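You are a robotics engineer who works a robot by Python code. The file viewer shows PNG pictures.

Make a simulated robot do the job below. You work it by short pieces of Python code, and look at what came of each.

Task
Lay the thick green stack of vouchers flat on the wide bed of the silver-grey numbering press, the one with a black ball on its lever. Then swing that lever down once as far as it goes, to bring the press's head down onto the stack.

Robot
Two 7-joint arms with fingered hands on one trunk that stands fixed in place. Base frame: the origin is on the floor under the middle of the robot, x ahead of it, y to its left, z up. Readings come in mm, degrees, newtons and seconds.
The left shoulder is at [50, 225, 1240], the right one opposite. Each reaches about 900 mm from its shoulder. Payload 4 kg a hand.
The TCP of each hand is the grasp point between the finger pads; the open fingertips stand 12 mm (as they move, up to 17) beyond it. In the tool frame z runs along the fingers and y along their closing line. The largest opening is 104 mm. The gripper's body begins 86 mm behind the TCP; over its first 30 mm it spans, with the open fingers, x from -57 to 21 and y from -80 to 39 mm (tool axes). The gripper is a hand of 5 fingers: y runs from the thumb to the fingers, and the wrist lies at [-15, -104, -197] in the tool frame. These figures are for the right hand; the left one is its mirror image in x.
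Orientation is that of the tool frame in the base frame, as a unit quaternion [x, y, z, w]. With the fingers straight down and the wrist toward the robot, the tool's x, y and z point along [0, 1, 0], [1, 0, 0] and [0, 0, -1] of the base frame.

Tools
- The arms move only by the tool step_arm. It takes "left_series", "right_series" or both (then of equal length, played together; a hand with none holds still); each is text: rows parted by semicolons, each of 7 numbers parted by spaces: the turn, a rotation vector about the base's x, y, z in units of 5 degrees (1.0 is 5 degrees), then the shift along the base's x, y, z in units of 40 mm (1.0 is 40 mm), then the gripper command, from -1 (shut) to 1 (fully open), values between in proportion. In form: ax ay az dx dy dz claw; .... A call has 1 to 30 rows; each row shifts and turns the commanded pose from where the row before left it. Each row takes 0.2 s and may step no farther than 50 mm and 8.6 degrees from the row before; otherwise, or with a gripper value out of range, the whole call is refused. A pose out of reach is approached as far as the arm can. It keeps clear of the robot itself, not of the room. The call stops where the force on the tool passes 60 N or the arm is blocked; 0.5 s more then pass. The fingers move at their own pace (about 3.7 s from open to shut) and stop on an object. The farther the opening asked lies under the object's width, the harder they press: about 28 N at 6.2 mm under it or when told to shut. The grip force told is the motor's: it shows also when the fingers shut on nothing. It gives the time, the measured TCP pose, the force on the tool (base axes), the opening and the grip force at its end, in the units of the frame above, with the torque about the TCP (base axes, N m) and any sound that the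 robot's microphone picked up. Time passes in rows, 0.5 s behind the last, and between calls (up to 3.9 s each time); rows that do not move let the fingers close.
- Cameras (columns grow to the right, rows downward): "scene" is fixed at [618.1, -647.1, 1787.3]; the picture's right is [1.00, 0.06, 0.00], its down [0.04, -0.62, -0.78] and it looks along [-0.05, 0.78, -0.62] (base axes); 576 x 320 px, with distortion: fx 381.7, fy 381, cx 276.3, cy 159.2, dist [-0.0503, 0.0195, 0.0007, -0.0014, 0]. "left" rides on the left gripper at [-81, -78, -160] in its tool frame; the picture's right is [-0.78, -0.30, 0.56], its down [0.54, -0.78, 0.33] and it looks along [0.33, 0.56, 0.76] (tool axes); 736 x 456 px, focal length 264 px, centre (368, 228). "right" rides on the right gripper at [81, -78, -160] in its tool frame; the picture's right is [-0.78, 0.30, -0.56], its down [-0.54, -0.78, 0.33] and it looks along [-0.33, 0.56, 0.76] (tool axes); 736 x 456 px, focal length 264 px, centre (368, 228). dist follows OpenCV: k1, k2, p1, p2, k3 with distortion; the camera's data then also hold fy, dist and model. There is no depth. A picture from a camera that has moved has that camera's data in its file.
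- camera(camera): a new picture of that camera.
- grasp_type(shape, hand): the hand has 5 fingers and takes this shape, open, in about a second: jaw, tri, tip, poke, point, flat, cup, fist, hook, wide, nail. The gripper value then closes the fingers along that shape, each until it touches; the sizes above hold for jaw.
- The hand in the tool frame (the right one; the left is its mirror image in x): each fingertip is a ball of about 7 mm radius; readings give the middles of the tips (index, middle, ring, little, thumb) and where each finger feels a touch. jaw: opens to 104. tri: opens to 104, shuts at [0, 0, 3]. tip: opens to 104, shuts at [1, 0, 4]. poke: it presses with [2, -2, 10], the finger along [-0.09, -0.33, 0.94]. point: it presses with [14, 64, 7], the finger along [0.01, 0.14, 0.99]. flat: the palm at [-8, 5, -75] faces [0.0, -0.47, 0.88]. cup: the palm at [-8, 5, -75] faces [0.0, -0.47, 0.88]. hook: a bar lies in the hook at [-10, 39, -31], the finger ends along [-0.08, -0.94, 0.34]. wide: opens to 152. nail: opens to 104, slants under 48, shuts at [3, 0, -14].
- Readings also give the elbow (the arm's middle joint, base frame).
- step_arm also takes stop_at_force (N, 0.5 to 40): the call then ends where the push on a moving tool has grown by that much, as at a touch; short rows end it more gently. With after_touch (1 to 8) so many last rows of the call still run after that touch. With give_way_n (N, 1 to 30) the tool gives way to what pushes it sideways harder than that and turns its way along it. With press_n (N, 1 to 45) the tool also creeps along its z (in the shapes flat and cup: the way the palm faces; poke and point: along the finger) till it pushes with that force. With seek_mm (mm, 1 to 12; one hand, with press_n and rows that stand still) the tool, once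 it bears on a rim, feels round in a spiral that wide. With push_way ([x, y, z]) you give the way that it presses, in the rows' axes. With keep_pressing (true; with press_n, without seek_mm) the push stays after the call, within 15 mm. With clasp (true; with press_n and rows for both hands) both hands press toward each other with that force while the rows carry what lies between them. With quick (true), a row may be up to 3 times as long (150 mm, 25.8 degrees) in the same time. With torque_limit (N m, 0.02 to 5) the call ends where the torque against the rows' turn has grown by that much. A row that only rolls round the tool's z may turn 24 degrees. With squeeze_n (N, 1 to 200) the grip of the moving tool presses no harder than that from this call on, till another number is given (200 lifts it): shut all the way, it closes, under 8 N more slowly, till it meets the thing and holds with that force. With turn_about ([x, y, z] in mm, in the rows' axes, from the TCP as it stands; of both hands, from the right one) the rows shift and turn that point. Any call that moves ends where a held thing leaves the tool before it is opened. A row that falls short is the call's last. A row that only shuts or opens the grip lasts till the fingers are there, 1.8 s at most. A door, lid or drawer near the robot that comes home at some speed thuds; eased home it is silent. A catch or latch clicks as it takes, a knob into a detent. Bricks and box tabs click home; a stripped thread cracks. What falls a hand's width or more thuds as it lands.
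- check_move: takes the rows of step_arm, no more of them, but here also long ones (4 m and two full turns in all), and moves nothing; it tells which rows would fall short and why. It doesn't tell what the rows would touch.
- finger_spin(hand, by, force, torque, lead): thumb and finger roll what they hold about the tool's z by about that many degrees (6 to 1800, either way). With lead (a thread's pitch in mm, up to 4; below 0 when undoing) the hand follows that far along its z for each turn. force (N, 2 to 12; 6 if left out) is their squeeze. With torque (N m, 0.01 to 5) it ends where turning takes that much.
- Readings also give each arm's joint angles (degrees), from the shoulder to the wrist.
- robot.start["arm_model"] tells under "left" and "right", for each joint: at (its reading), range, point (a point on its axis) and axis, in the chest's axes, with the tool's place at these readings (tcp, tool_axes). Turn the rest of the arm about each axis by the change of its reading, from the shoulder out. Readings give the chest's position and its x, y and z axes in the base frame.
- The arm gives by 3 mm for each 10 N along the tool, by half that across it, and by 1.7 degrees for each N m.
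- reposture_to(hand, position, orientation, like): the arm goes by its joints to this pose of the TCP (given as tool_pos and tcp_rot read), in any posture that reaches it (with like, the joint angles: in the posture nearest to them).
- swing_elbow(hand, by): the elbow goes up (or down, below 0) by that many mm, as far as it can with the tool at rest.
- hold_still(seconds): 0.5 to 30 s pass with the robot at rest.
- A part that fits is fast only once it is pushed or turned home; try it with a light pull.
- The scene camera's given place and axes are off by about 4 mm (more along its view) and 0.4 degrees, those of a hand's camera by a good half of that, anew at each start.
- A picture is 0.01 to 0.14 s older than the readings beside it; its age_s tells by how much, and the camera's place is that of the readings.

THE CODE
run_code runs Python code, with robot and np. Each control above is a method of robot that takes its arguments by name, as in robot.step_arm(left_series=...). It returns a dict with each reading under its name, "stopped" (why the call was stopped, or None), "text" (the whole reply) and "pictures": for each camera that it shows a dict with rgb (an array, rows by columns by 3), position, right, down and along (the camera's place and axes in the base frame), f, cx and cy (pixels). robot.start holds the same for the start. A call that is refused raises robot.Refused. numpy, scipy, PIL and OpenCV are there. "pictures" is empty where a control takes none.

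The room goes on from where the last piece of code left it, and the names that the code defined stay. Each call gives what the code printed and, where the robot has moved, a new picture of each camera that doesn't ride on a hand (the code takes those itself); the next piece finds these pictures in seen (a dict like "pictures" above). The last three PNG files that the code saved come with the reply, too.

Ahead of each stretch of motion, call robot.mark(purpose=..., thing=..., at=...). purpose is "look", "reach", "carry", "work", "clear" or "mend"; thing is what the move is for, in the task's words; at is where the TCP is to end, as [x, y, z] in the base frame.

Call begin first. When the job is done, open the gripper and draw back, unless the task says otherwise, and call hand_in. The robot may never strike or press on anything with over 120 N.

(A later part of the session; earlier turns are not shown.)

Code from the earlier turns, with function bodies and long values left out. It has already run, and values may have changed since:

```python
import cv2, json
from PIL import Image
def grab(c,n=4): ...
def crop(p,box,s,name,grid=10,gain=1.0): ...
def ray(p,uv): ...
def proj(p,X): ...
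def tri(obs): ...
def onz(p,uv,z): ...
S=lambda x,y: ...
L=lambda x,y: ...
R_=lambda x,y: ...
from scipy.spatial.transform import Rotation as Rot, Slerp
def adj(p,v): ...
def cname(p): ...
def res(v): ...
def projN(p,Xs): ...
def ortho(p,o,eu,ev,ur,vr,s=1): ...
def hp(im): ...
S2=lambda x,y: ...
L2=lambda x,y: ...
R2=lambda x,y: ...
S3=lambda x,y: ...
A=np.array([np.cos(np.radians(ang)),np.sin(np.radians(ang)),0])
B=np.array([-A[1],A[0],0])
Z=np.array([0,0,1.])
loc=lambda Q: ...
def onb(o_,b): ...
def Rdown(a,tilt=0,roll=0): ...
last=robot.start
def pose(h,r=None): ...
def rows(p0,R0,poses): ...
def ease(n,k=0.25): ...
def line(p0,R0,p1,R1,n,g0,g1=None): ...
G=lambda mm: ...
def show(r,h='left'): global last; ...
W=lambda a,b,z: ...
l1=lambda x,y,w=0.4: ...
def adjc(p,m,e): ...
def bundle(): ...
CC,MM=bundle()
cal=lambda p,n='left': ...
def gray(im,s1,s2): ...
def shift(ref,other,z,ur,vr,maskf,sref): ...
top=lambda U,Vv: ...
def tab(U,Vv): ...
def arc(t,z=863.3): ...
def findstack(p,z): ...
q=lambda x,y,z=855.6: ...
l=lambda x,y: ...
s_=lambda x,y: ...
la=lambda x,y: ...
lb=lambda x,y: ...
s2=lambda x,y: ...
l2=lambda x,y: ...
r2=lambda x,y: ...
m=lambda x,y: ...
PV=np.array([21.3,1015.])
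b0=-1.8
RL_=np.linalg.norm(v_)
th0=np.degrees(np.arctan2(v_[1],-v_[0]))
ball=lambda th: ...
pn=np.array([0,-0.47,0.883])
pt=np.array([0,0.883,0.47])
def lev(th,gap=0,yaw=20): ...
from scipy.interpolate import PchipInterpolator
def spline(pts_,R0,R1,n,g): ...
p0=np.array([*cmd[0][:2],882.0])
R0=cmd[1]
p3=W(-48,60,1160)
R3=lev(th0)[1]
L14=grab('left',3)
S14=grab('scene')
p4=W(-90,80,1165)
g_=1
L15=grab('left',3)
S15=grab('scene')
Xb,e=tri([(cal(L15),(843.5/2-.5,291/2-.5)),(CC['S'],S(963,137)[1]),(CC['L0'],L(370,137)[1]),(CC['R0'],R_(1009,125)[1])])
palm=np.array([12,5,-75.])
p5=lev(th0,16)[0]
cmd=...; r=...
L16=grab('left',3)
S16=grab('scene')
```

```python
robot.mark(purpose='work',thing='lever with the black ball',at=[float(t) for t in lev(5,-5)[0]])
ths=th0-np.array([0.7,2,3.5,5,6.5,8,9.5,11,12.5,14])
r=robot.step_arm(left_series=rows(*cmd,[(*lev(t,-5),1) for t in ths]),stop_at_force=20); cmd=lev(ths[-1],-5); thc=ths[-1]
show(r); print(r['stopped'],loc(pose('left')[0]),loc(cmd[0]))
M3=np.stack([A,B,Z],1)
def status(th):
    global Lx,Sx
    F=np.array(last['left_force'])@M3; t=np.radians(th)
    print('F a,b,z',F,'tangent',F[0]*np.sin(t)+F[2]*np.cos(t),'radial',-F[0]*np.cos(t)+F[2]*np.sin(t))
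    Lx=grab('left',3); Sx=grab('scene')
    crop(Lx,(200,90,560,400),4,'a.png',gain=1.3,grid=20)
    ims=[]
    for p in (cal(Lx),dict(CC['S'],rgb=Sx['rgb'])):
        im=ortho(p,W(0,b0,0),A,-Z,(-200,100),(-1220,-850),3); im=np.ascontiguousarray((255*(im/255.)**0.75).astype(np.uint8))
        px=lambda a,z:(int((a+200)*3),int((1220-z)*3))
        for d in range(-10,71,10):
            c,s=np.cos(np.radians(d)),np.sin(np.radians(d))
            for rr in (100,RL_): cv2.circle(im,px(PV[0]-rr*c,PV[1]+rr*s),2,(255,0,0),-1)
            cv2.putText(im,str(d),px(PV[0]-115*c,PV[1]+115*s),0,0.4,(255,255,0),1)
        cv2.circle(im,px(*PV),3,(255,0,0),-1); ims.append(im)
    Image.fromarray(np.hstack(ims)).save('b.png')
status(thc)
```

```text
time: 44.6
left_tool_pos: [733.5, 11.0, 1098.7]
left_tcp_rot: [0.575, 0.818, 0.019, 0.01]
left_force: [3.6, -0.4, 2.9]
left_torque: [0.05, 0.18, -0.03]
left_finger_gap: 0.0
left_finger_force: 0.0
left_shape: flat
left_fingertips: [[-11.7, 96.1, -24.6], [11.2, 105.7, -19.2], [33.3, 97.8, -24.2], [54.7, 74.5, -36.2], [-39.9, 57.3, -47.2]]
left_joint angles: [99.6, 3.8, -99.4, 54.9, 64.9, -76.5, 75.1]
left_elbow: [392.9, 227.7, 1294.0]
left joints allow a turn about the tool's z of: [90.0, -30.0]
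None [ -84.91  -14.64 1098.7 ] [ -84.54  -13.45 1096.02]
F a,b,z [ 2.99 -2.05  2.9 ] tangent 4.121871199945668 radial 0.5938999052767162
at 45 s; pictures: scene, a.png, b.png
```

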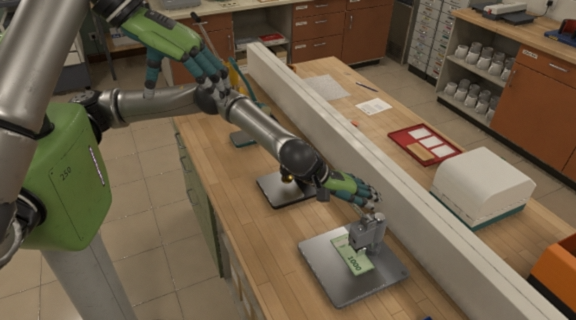

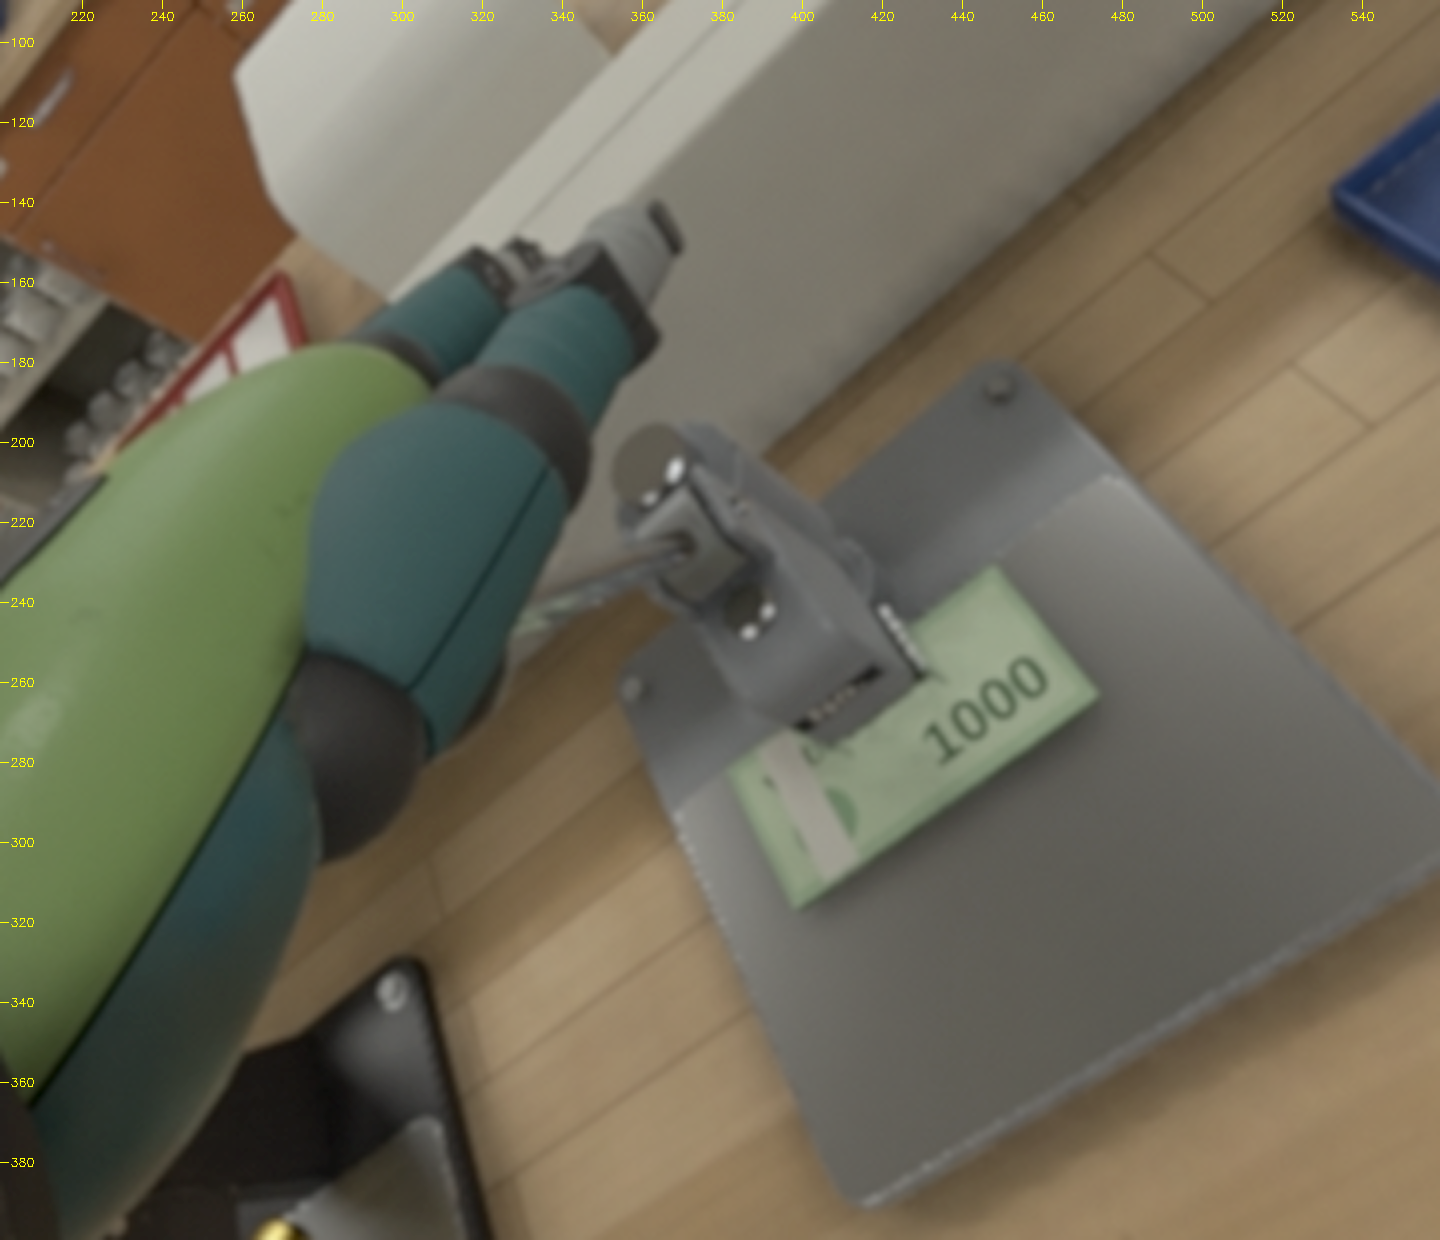

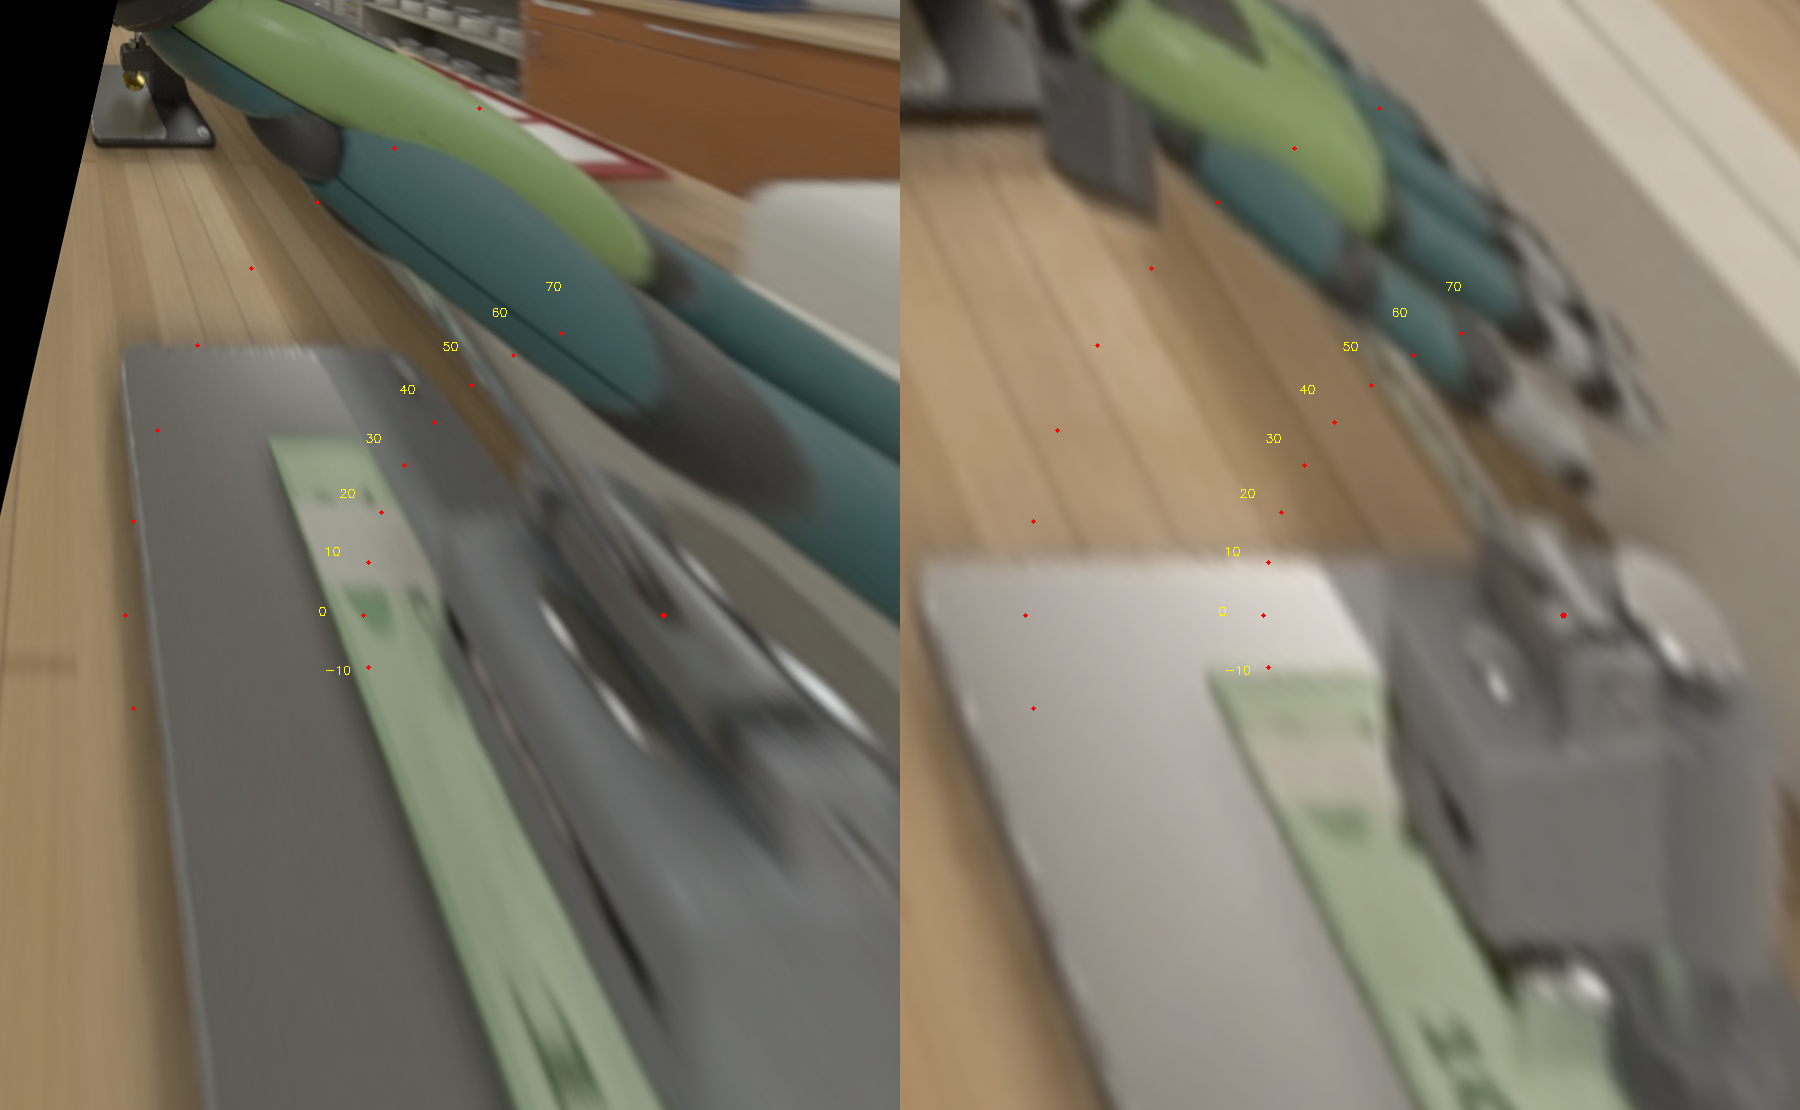

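```python
def headz(p,uv,a=-14.3,b=-23.8):
    zs=np.arange(860,925,.25); e=[np.linalg.norm(proj(p,W(a,b,z))-uv) for z in zs]; i=int(np.argmin(e)); return zs[i],round(e[i],1)
print(headz(cal(Lx),(200+946/4-.5,90+682/4-.5)),headz(cal(Lx),(200+850/4-.5,90+755/4-.5),-13.5,19.5))
ths=[thc+(30-thc)*s for s in ease(8)]
r=robot.step_arm(left_series=rows(*cmd,[(*lev(t,-5),1) for t in ths])); cmd=lev(ths[-1],-5); thc=ths[-1]
show(r); print(r['stopped'],loc(pose('left')[0]),loc(cmd[0])); status(thc)
```

```text
(np.float64(909.5), np.float64(0.2)) (np.float64(909.0), np.float64(0.6))
time: 46.6
left_tool_pos: [697.3, -6.7, 1047.1]
left_tcp_rot: [0.572, 0.811, 0.108, 0.054]
left_force: [1.0, 0.8, 5.9]
left_torque: [0.02, 0.1, -0.02]
left_finger_gap: 0.0
left_finger_force: 0.0
left_shape: flat
left_fingertips: [[-11.7, 96.1, -24.6], [11.2, 105.7, -19.2], [33.3, 97.8, -24.2], [54.7, 74.5, -36.2], [-39.9, 57.3, -47.2]]
left_joint angles: [98.0, 4.5, -107.2, 71.7, 51.1, -78.8, 95.1]
left_elbow: [397.3, 233.1, 1282.9]
left joints allow a turn about the tool's z of: [130.0, -60.0]
None [-125.18  -13.23 1047.1 ] [-125.46  -13.01 1042.45]
F a,b,z [1.26 0.24 5.9 ] tangent 5.73893288144604 radial 1.859876668107803
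at 47 s; pictures: scene, a.png, b.png
```

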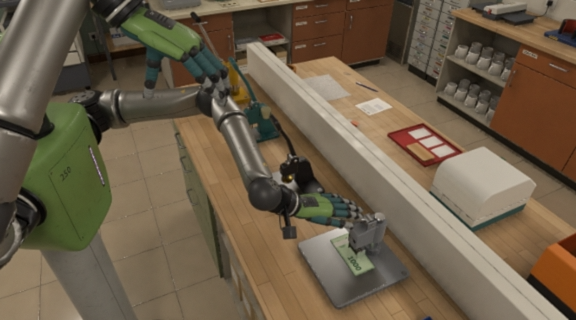

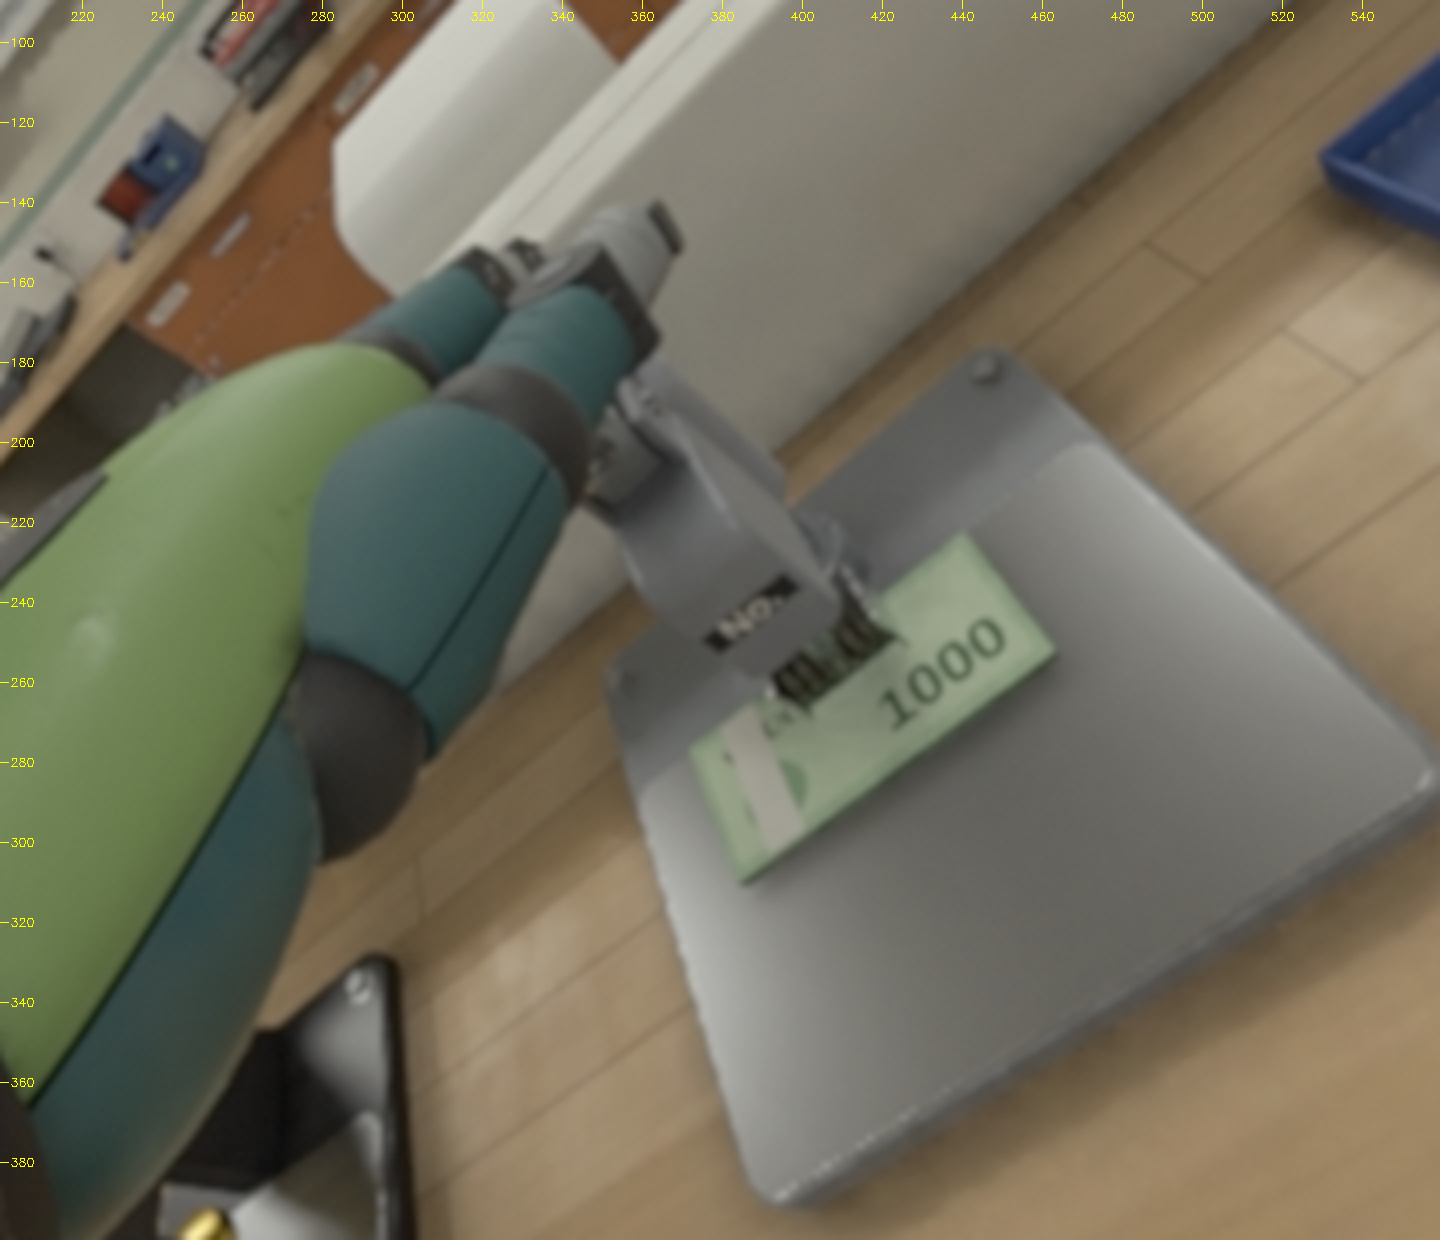

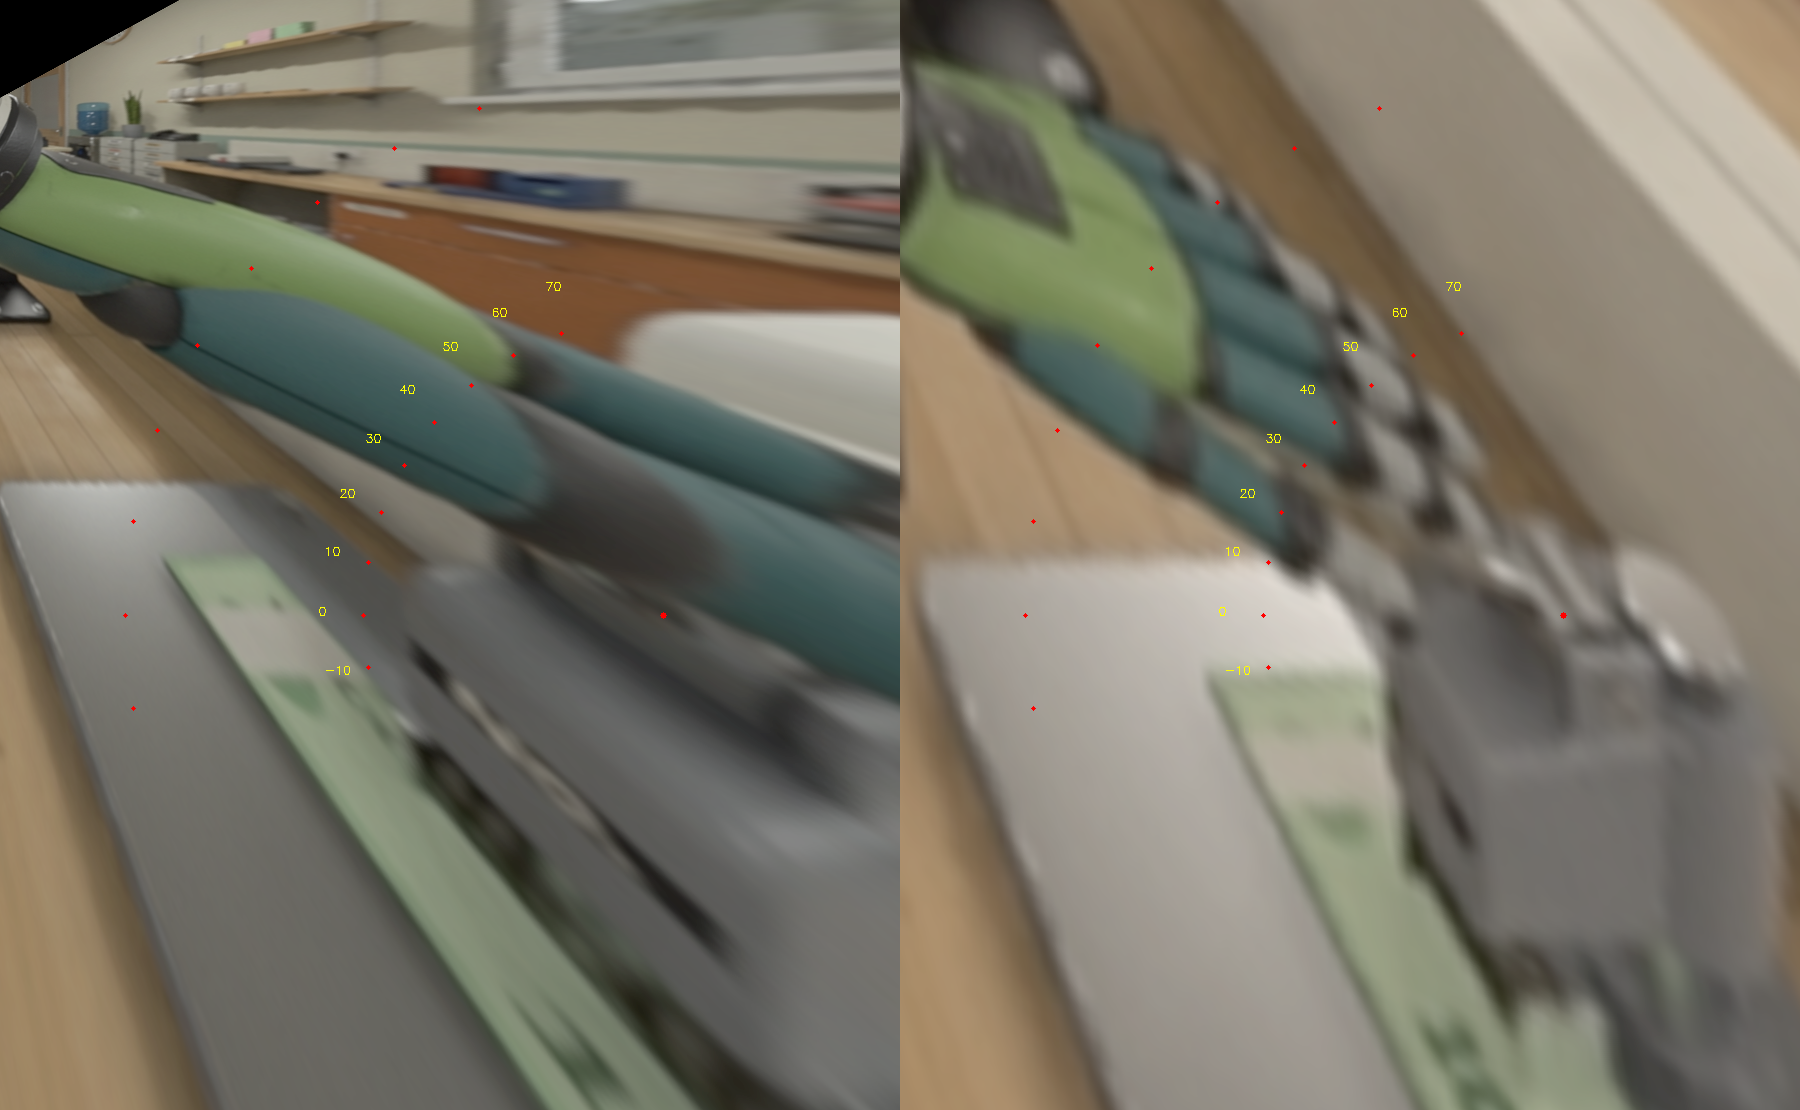

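```python
print(headz(cal(Lx),(200+908/4-.5,90+645/4-.5)))
def lev2(th,gap=-5,yaw=20):
    if th>=30: return lev(th,gap,yaw)
    sw=th0-th; tilt=-4+0.47*(th0-30)+0.85*(30-th)
    Rr=Rot.from_rotvec(-B*np.radians(tilt))*Rdown(yaw)
    c=palm+pn*(16+gap)+pt*(16*np.radians(sw-(tilt+4)))
    return ball(th)-Rr.apply(c),Rr
print(robot.check_move(left_series=rows(*cmd,[(*lev2(t),1) for t in np.arange(28,-25,-2)]))['text'])
for t in (20,10,0,-10,-20):
    p_,R__=lev2(t); f=loc(p_+R__.apply([11,105.7,-19.2])); tt=np.radians(t)
    print(t,loc(p_),'midtip',f,'over rod',(f[0]-PV[0])*np.sin(tt)+(f[2]-PV[1])*np.cos(tt),'wrist',loc(p_+R__.apply([15,-104,-197])))
ims=[cv2.resize(s['rgb'][225:280,335:385],None,fx=14,fy=14,interpolation=cv2.INTER_CUBIC) for s in (S15,Sx)]
Image.fromarray(np.hstack(ims)).save('c.png')
```

```text
(np.float64(898.75), np.float64(0.5))
every row is in reach
left fingertips at the last pose, as now bent (base frame): [[759.0, -2.0, 997.0], [760.0, 22.0, 1005.0], [743.0, 39.0, 1004.0], [713.0, 52.0, 993.0], [734.0, -41.0, 971.0]]
20 [-129.98  -12.96 1016.1 ] midtip [ -39.1   -16.88 1074.3 ] over rod 35.06919527809124 wrist [-298.28   16.47 1159.83]
10 [-129.78  -12.9   989.09] midtip [ -48.5   -16.83 1060.09] over rod 32.28151392146714 wrist [-317.47   16.53 1106.36]
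0 [-124.76  -12.85  962.26] midtip [ -54.86  -16.78 1044.49] over rod 29.492949708265314 wrist [-327.73   16.58 1050.5 ]
-10 [-114.99  -12.8   936.47] midtip [ -58.02  -16.73 1028.13] over rod 26.70553107039646 wrist [-328.78   16.63  993.74]
-20 [-100.7   -12.75  912.56] midtip [ -57.91  -16.67 1011.63] over rod 23.921271016555284 wrist [-320.61   16.68  937.6 ]
at 47 s; pictures: scene, c.png
```

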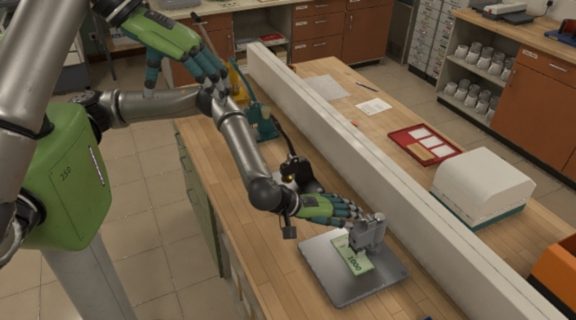

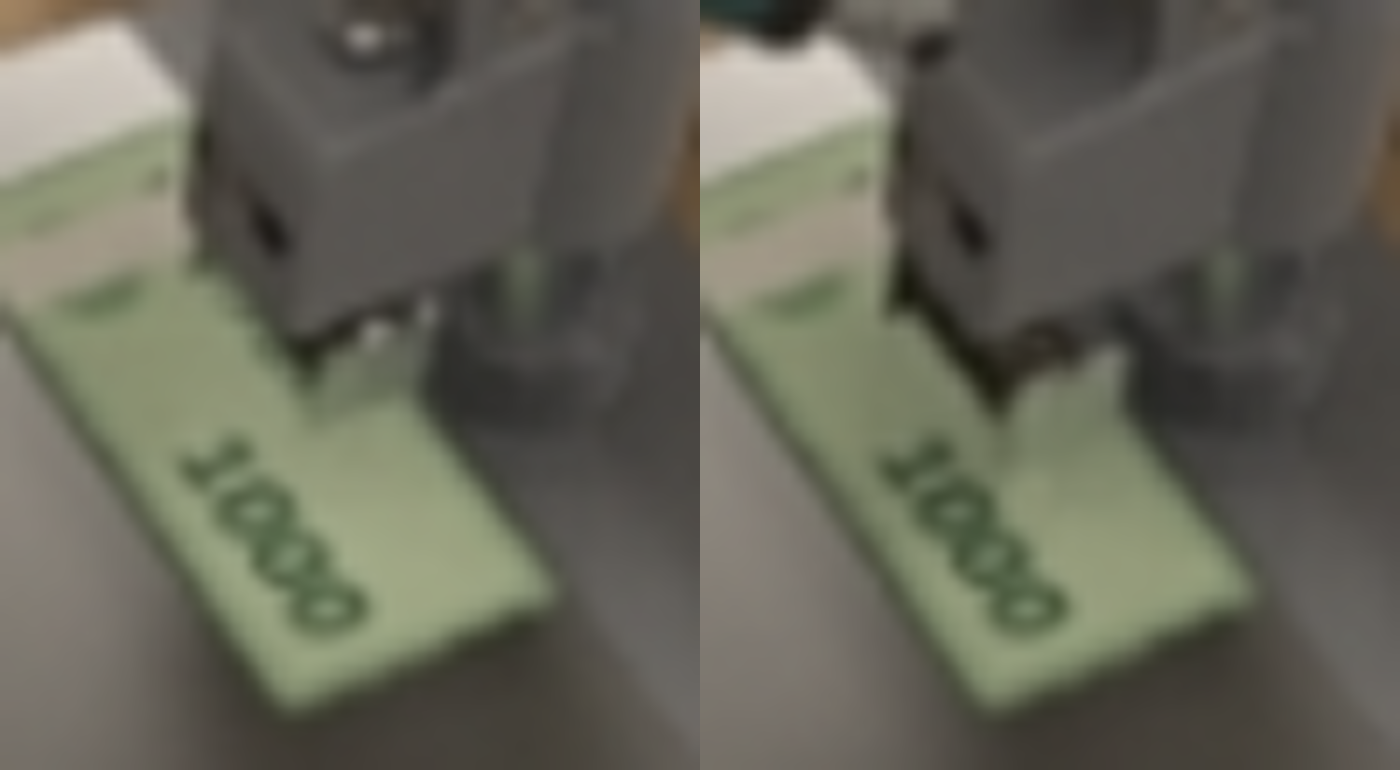

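```python
robot.mark(purpose='work',thing='lever with the black ball',at=[float(t) for t in lev2(-12)[0]])
ths=[thc+(10-thc)*s for s in ease(7)]
r=robot.step_arm(left_series=rows(*cmd,[(*lev2(t),1) for t in ths])); cmd=lev2(ths[-1]); thc=ths[-1]
show(r); print(r['stopped'],loc(pose('left')[0]),loc(cmd[0]))
if r['stopped'] is None and np.linalg.norm(r['left_force'])<12:
    ths=np.arange(8.5,-20.1,-1.5)
    r=robot.step_arm(left_series=rows(*cmd,[(*lev2(t),1) for t in ths]),stop_at_force=16)
    show(r); print(r['stopped'],loc(pose('left')[0]))
tt=np.arange(30,-30,-.1); thm=tt[np.argmin([np.linalg.norm(lev2(t)[0]-pose('left')[0]) for t in tt])]; print(thm)
status(thm)
```

```text
time: 48.3
left_tool_pos: [692.3, -9.6, 995.1]
left_tcp_rot: [0.556, 0.788, 0.235, 0.121]
left_force: [-1.3, -0.3, 10.3]
left_torque: [0.01, 0.15, 0.04]
left_finger_gap: 0.0
left_finger_force: 0.1
left_shape: flat
left_fingertips: [[-11.7, 96.1, -24.6], [11.2, 105.7, -19.2], [33.3, 97.8, -24.2], [54.7, 74.5, -36.2], [-39.9, 57.3, -47.2]]
left_joint angles: [93.5, -0.1, -117.8, 75.0, 33.6, -83.8, 110.9]
left_elbow: [400.4, 204.0, 1249.0]
left joints allow a turn about the tool's z of: [80.0, -60.0]
heard: thud
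None [-130.96  -13.44  995.1 ] [-129.78  -12.9   989.09]
time: 49.6
left_tool_pos: [693.2, -10.5, 997.8]
left_tcp_rot: [0.551, 0.785, 0.251, 0.13]
left_force: [-2.4, -0.5, 9.5]
left_torque: [0.03, 0.07, 0.02]
left_finger_gap: 0.0
left_finger_force: 0.0
left_shape: flat
left_fingertips: [[-11.7, 96.1, -24.6], [11.2, 105.7, -19.2], [33.3, 97.8, -24.2], [54.7, 74.5, -36.2], [-39.9, 57.3, -47.2]]
left_joint angles: [91.6, 0.2, -115.7, 74.9, 29.5, -86.1, 109.8]
left_elbow: [400.6, 205.6, 1242.5]
left joints allow a turn about the tool's z of: [80.0, -60.0]
stopped in row 4 (left hand): the force on the tool changed by as much as was asked; the commanded pose now lies on the row's line, as far along as the tool got
stopped in row 4 (left hand): the force on the tool changed by as much as was asked; the commanded pose now lies on the row's line, as far along as the tool got [-130.58  -14.66  997.8 ]
13.199999999999761
F a,b,z [-2.35  0.69  9.5 ] tangent 8.711665026883749 radial 4.460270812344592
at 50 s; pictures: scene, a.png, b.png
```

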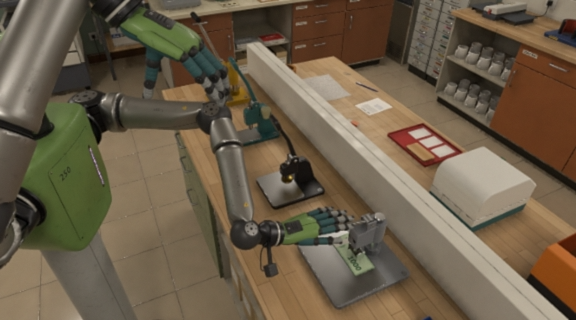

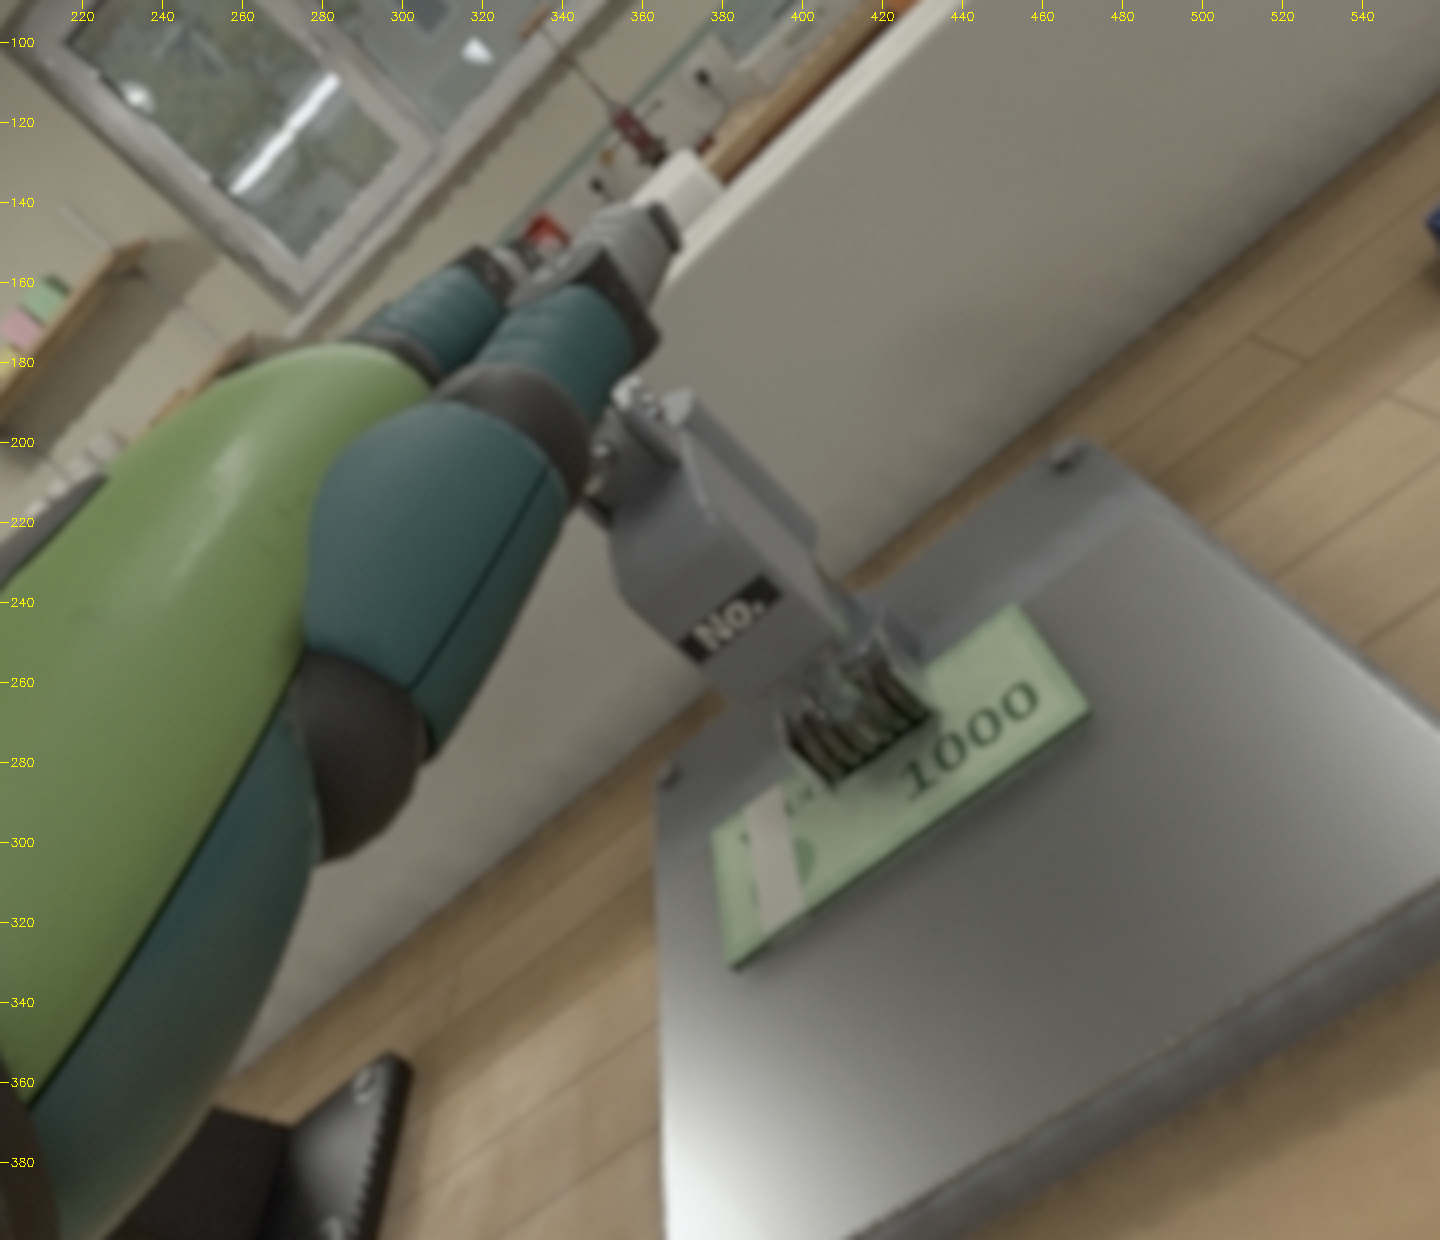

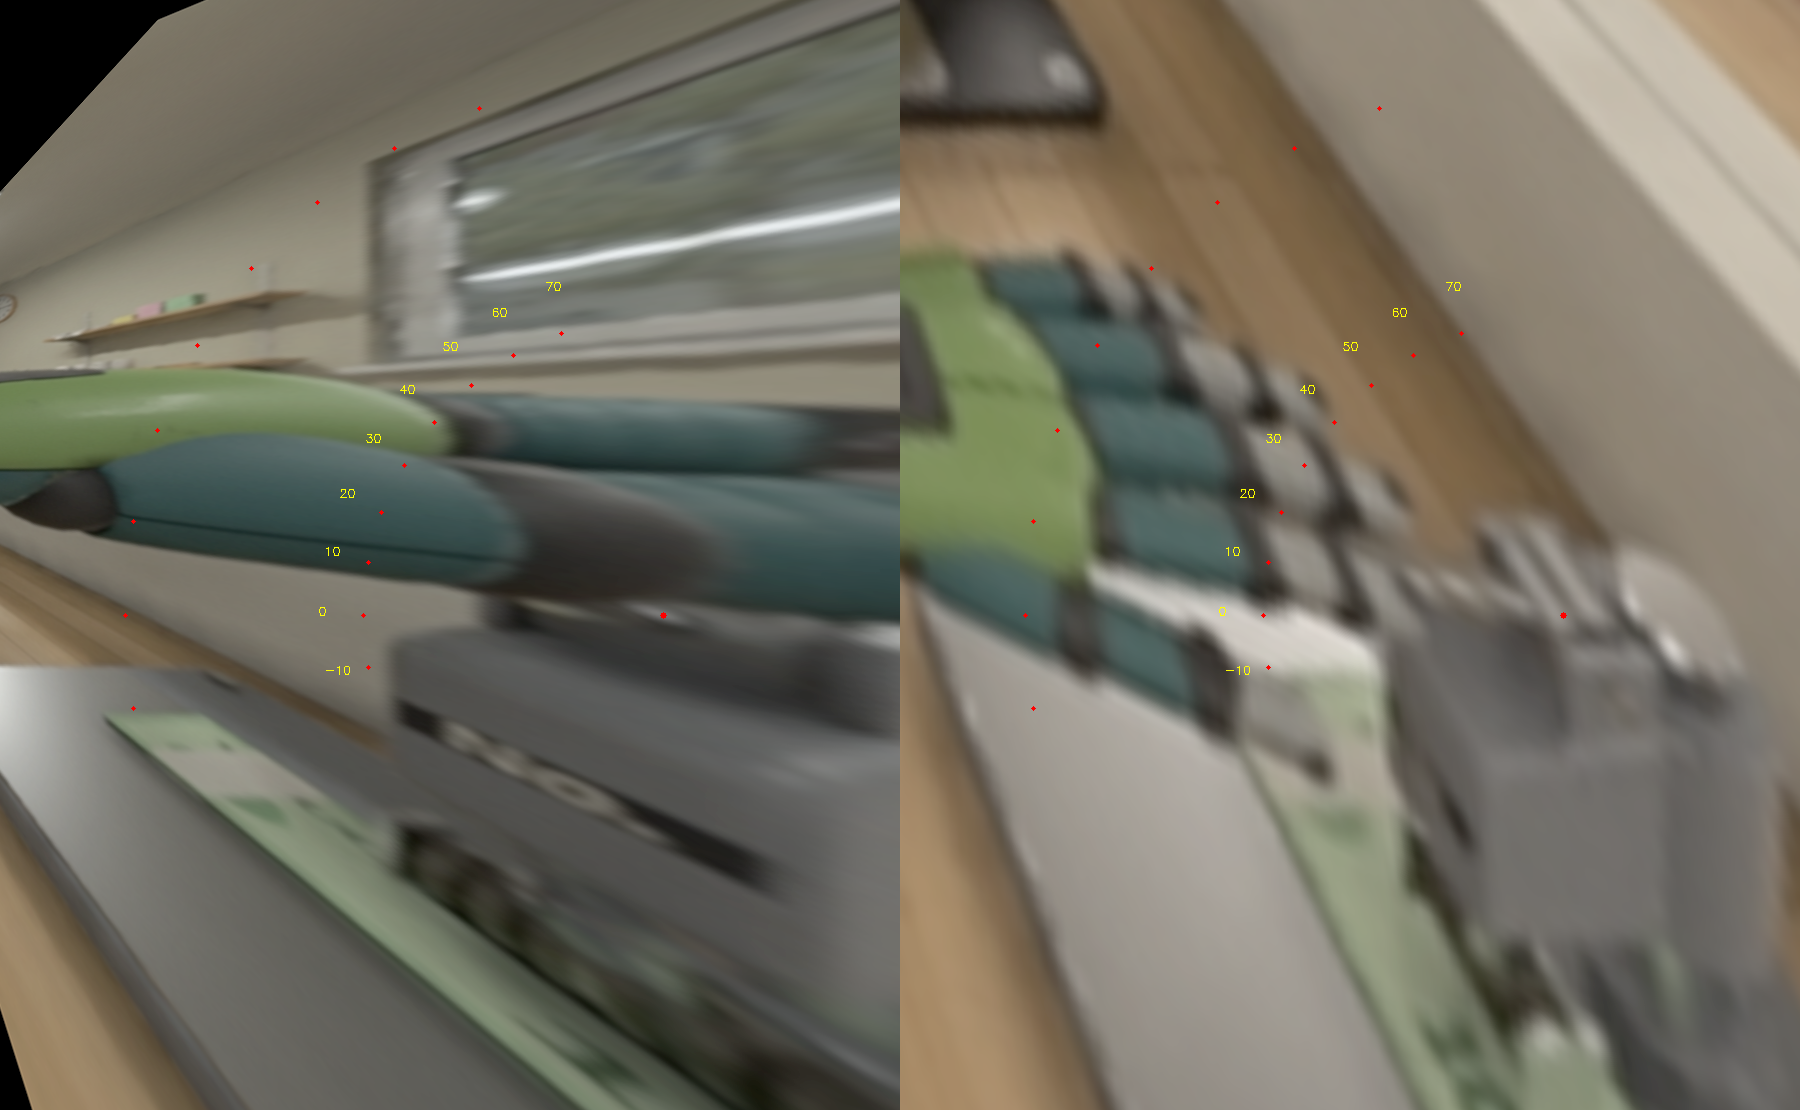

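```python
Ly=grab('left',8); Sy=grab('scene',8); Ry=grab('right',4); Cy=cal(Ly)
box=(360,215,480,340); s=11
crop(Ly,box,s,'a.png',gain=1.3)
im=np.array(Image.open('a.png'))
def mk(Xq,col):
    u,v=proj(Cy,Xq); cv2.circle(im,(int((u-box[0]+.5)*s),int((v-box[1]+.5)*s)),3,col,-1)
for z in (909,899,889,879,874):
    mk(W(-14.3,-23.8,z),(255,0,0) if z!=874 else (0,0,255)); mk(W(-13.5,19.5,z),(255,0,0) if z!=874 else (0,0,255))
for q_ in [(-23.2,-18.8,968.5),(-23,-18.9,958.3),(-23.1,14.1,969),(-23.6,14.1,959),(29.4,-61,874),(-36.2,-60.4,874)]: mk(W(*q_),(255,255,0))
Image.fromarray(im).save('a.png')
ims=[cv2.resize(s_['rgb'][225:280,335:385],None,fx=14,fy=14,interpolation=cv2.INTER_CUBIC) for s_ in (S15,Sy)]
Image.fromarray((255*(np.hstack(ims)/255.)**.75).astype(np.uint8)).save('c.png')
```

```text
at 50 s; pictures: a.png, c.png
```

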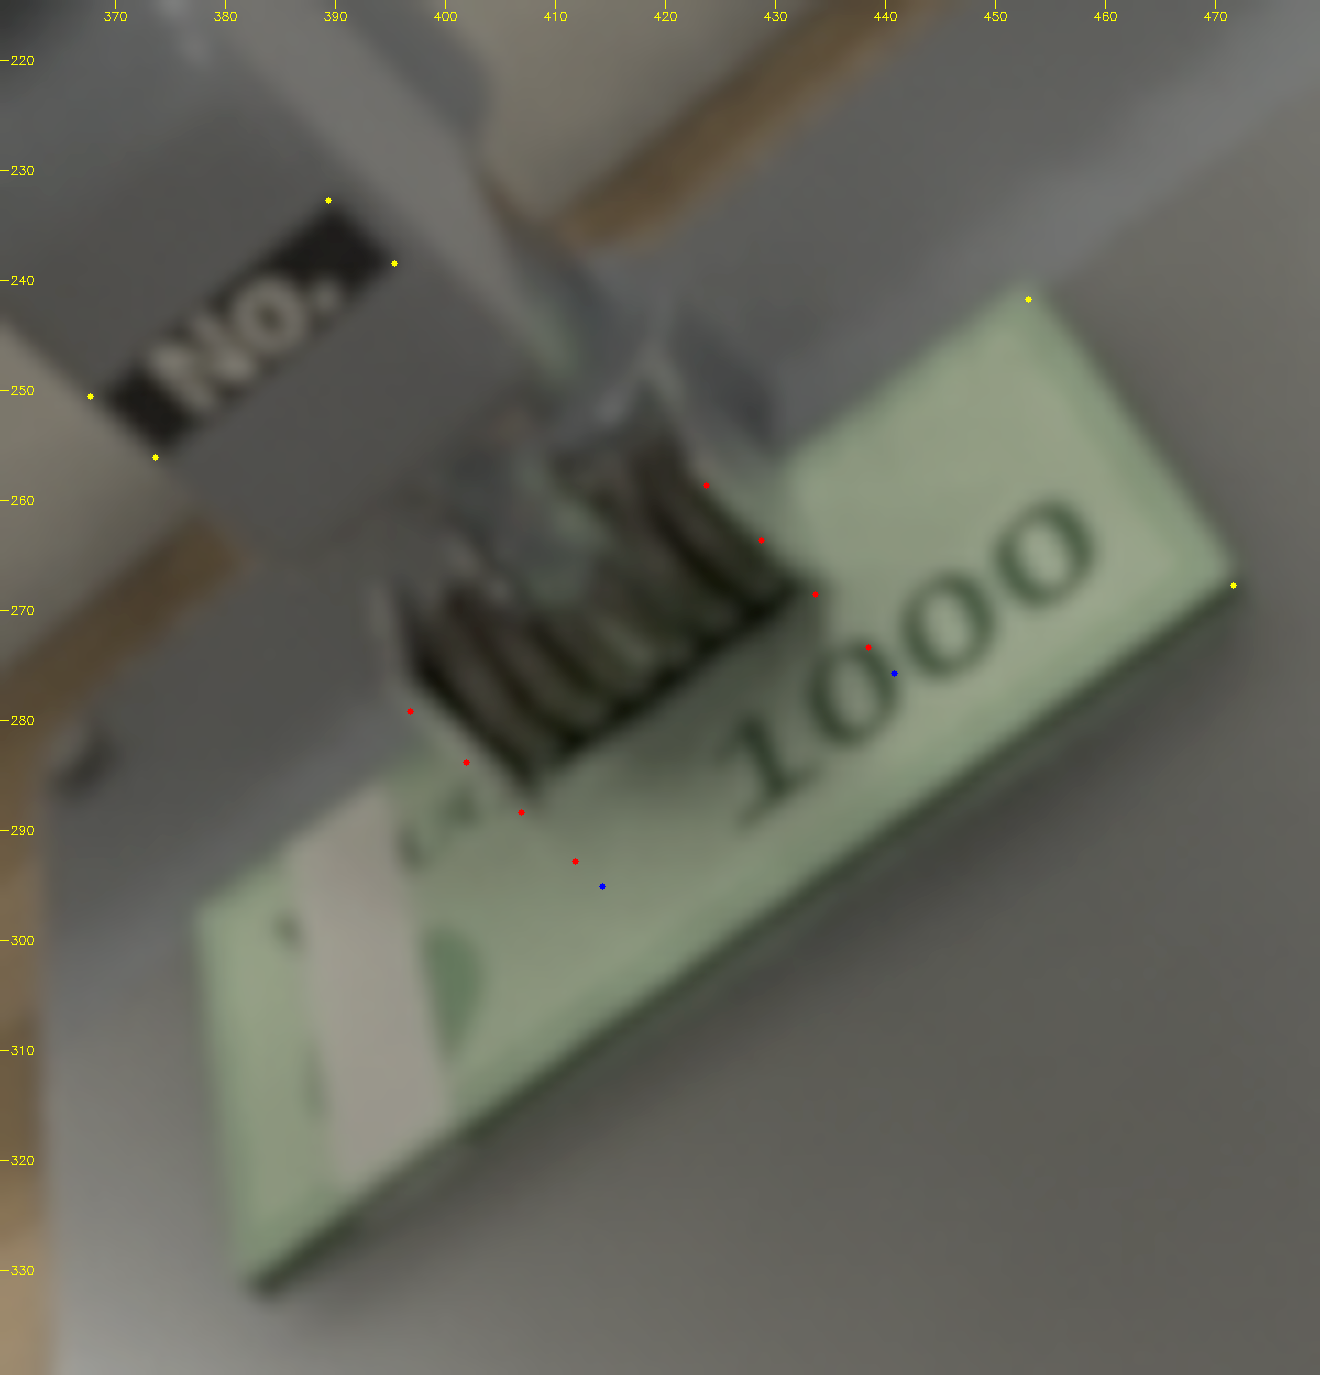

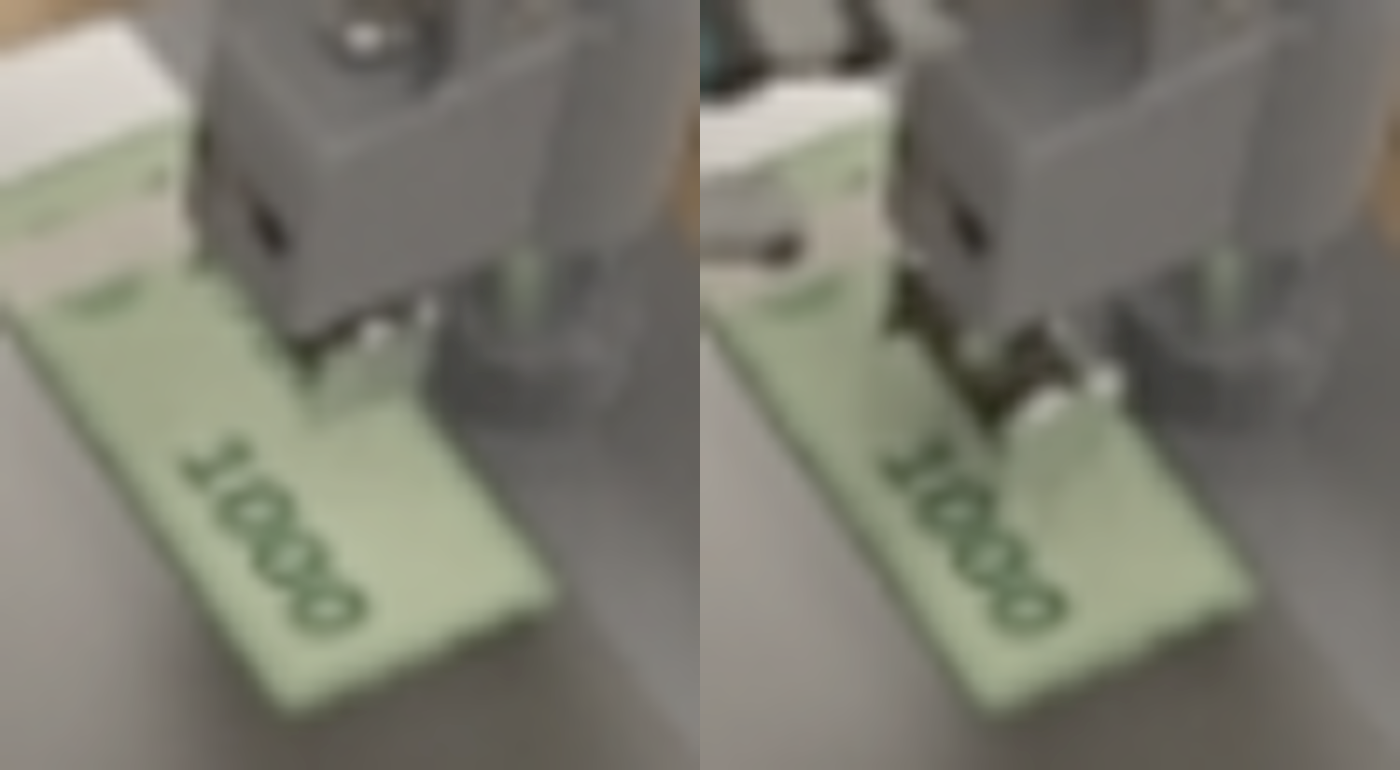

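```python
def push(mm,th,n):
    d=(-A*np.sin(np.radians(th))-Z*np.cos(np.radians(th)))*mm/n/40
    r=robot.step_arm(left_series='; '.join(['0 0 0 %.4f %.4f %.4f 1'%tuple(d)]*n)); show(r); print(r['stopped'],loc(pose('left')[0])); return r
def look():
    global Ly,Sy,Cy,im,box
    Ly=grab('left',6); Sy=grab('scene',6); Cy=cal(Ly)
    u,v=proj(Cy,W(-14,0,889)); box=(int(u)-60,int(v)-63,int(u)+60,int(v)+62)
    crop(Ly,box,s,'a.png',gain=1.3); im=np.array(Image.open('a.png'))
    for z in (909,899,889,879,874):
        mk(W(-14.3,-23.8,z),(255,0,0) if z!=874 else (0,0,255)); mk(W(-13.5,19.5,z),(255,0,0) if z!=874 else (0,0,255))
    for q_ in [(-23.2,-18.8,968.5),(-23,-18.9,958.3),(-23.1,14.1,969),(-23.6,14.1,959),(29.4,-61,874),(-36.2,-60.4,874)]: mk(W(*q_),(255,255,0))
    for b_ in (-21,16): mk(W(-4,b_,874),(0,255,255))
    Image.fromarray(im).save('a.png')
    ims=[cv2.resize(s_['rgb'][225:280,335:385],None,fx=14,fy=14,interpolation=cv2.INTER_CUBIC) for s_ in (S15,Sy)]
    Image.fromarray((255*(np.hstack(ims)/255.)**.75).astype(np.uint8)).save('c.png')
robot.mark(purpose='work',thing='lever with the black ball',at=[float(t) for t in lev2(8)[0]])
r=push(13,10,3); look()
```

```text
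time: 50.4
left_tool_pos: [691.9, -11.6, 993.3]
left_tcp_rot: [0.551, 0.785, 0.252, 0.133]
left_force: [-1.8, 0.1, 23.0]
left_torque: [-0.13, 0.56, -0.02]
left_finger_gap: 0.0
left_finger_force: 0.1
left_shape: flat
left_fingertips: [[-11.7, 96.1, -24.6], [11.2, 105.7, -19.2], [33.3, 97.8, -24.2], [54.7, 74.5, -36.2], [-39.9, 57.3, -47.2]]
left_joint angles: [90.9, 0.0, -115.6, 74.5, 28.7, -86.3, 110.3]
left_elbow: [398.4, 208.6, 1239.2]
left joints allow a turn about the tool's z of: [80.0, -60.0]
None [-132.25  -15.02  993.3 ]
at 50 s; pictures: scene, a.png, c.png
```

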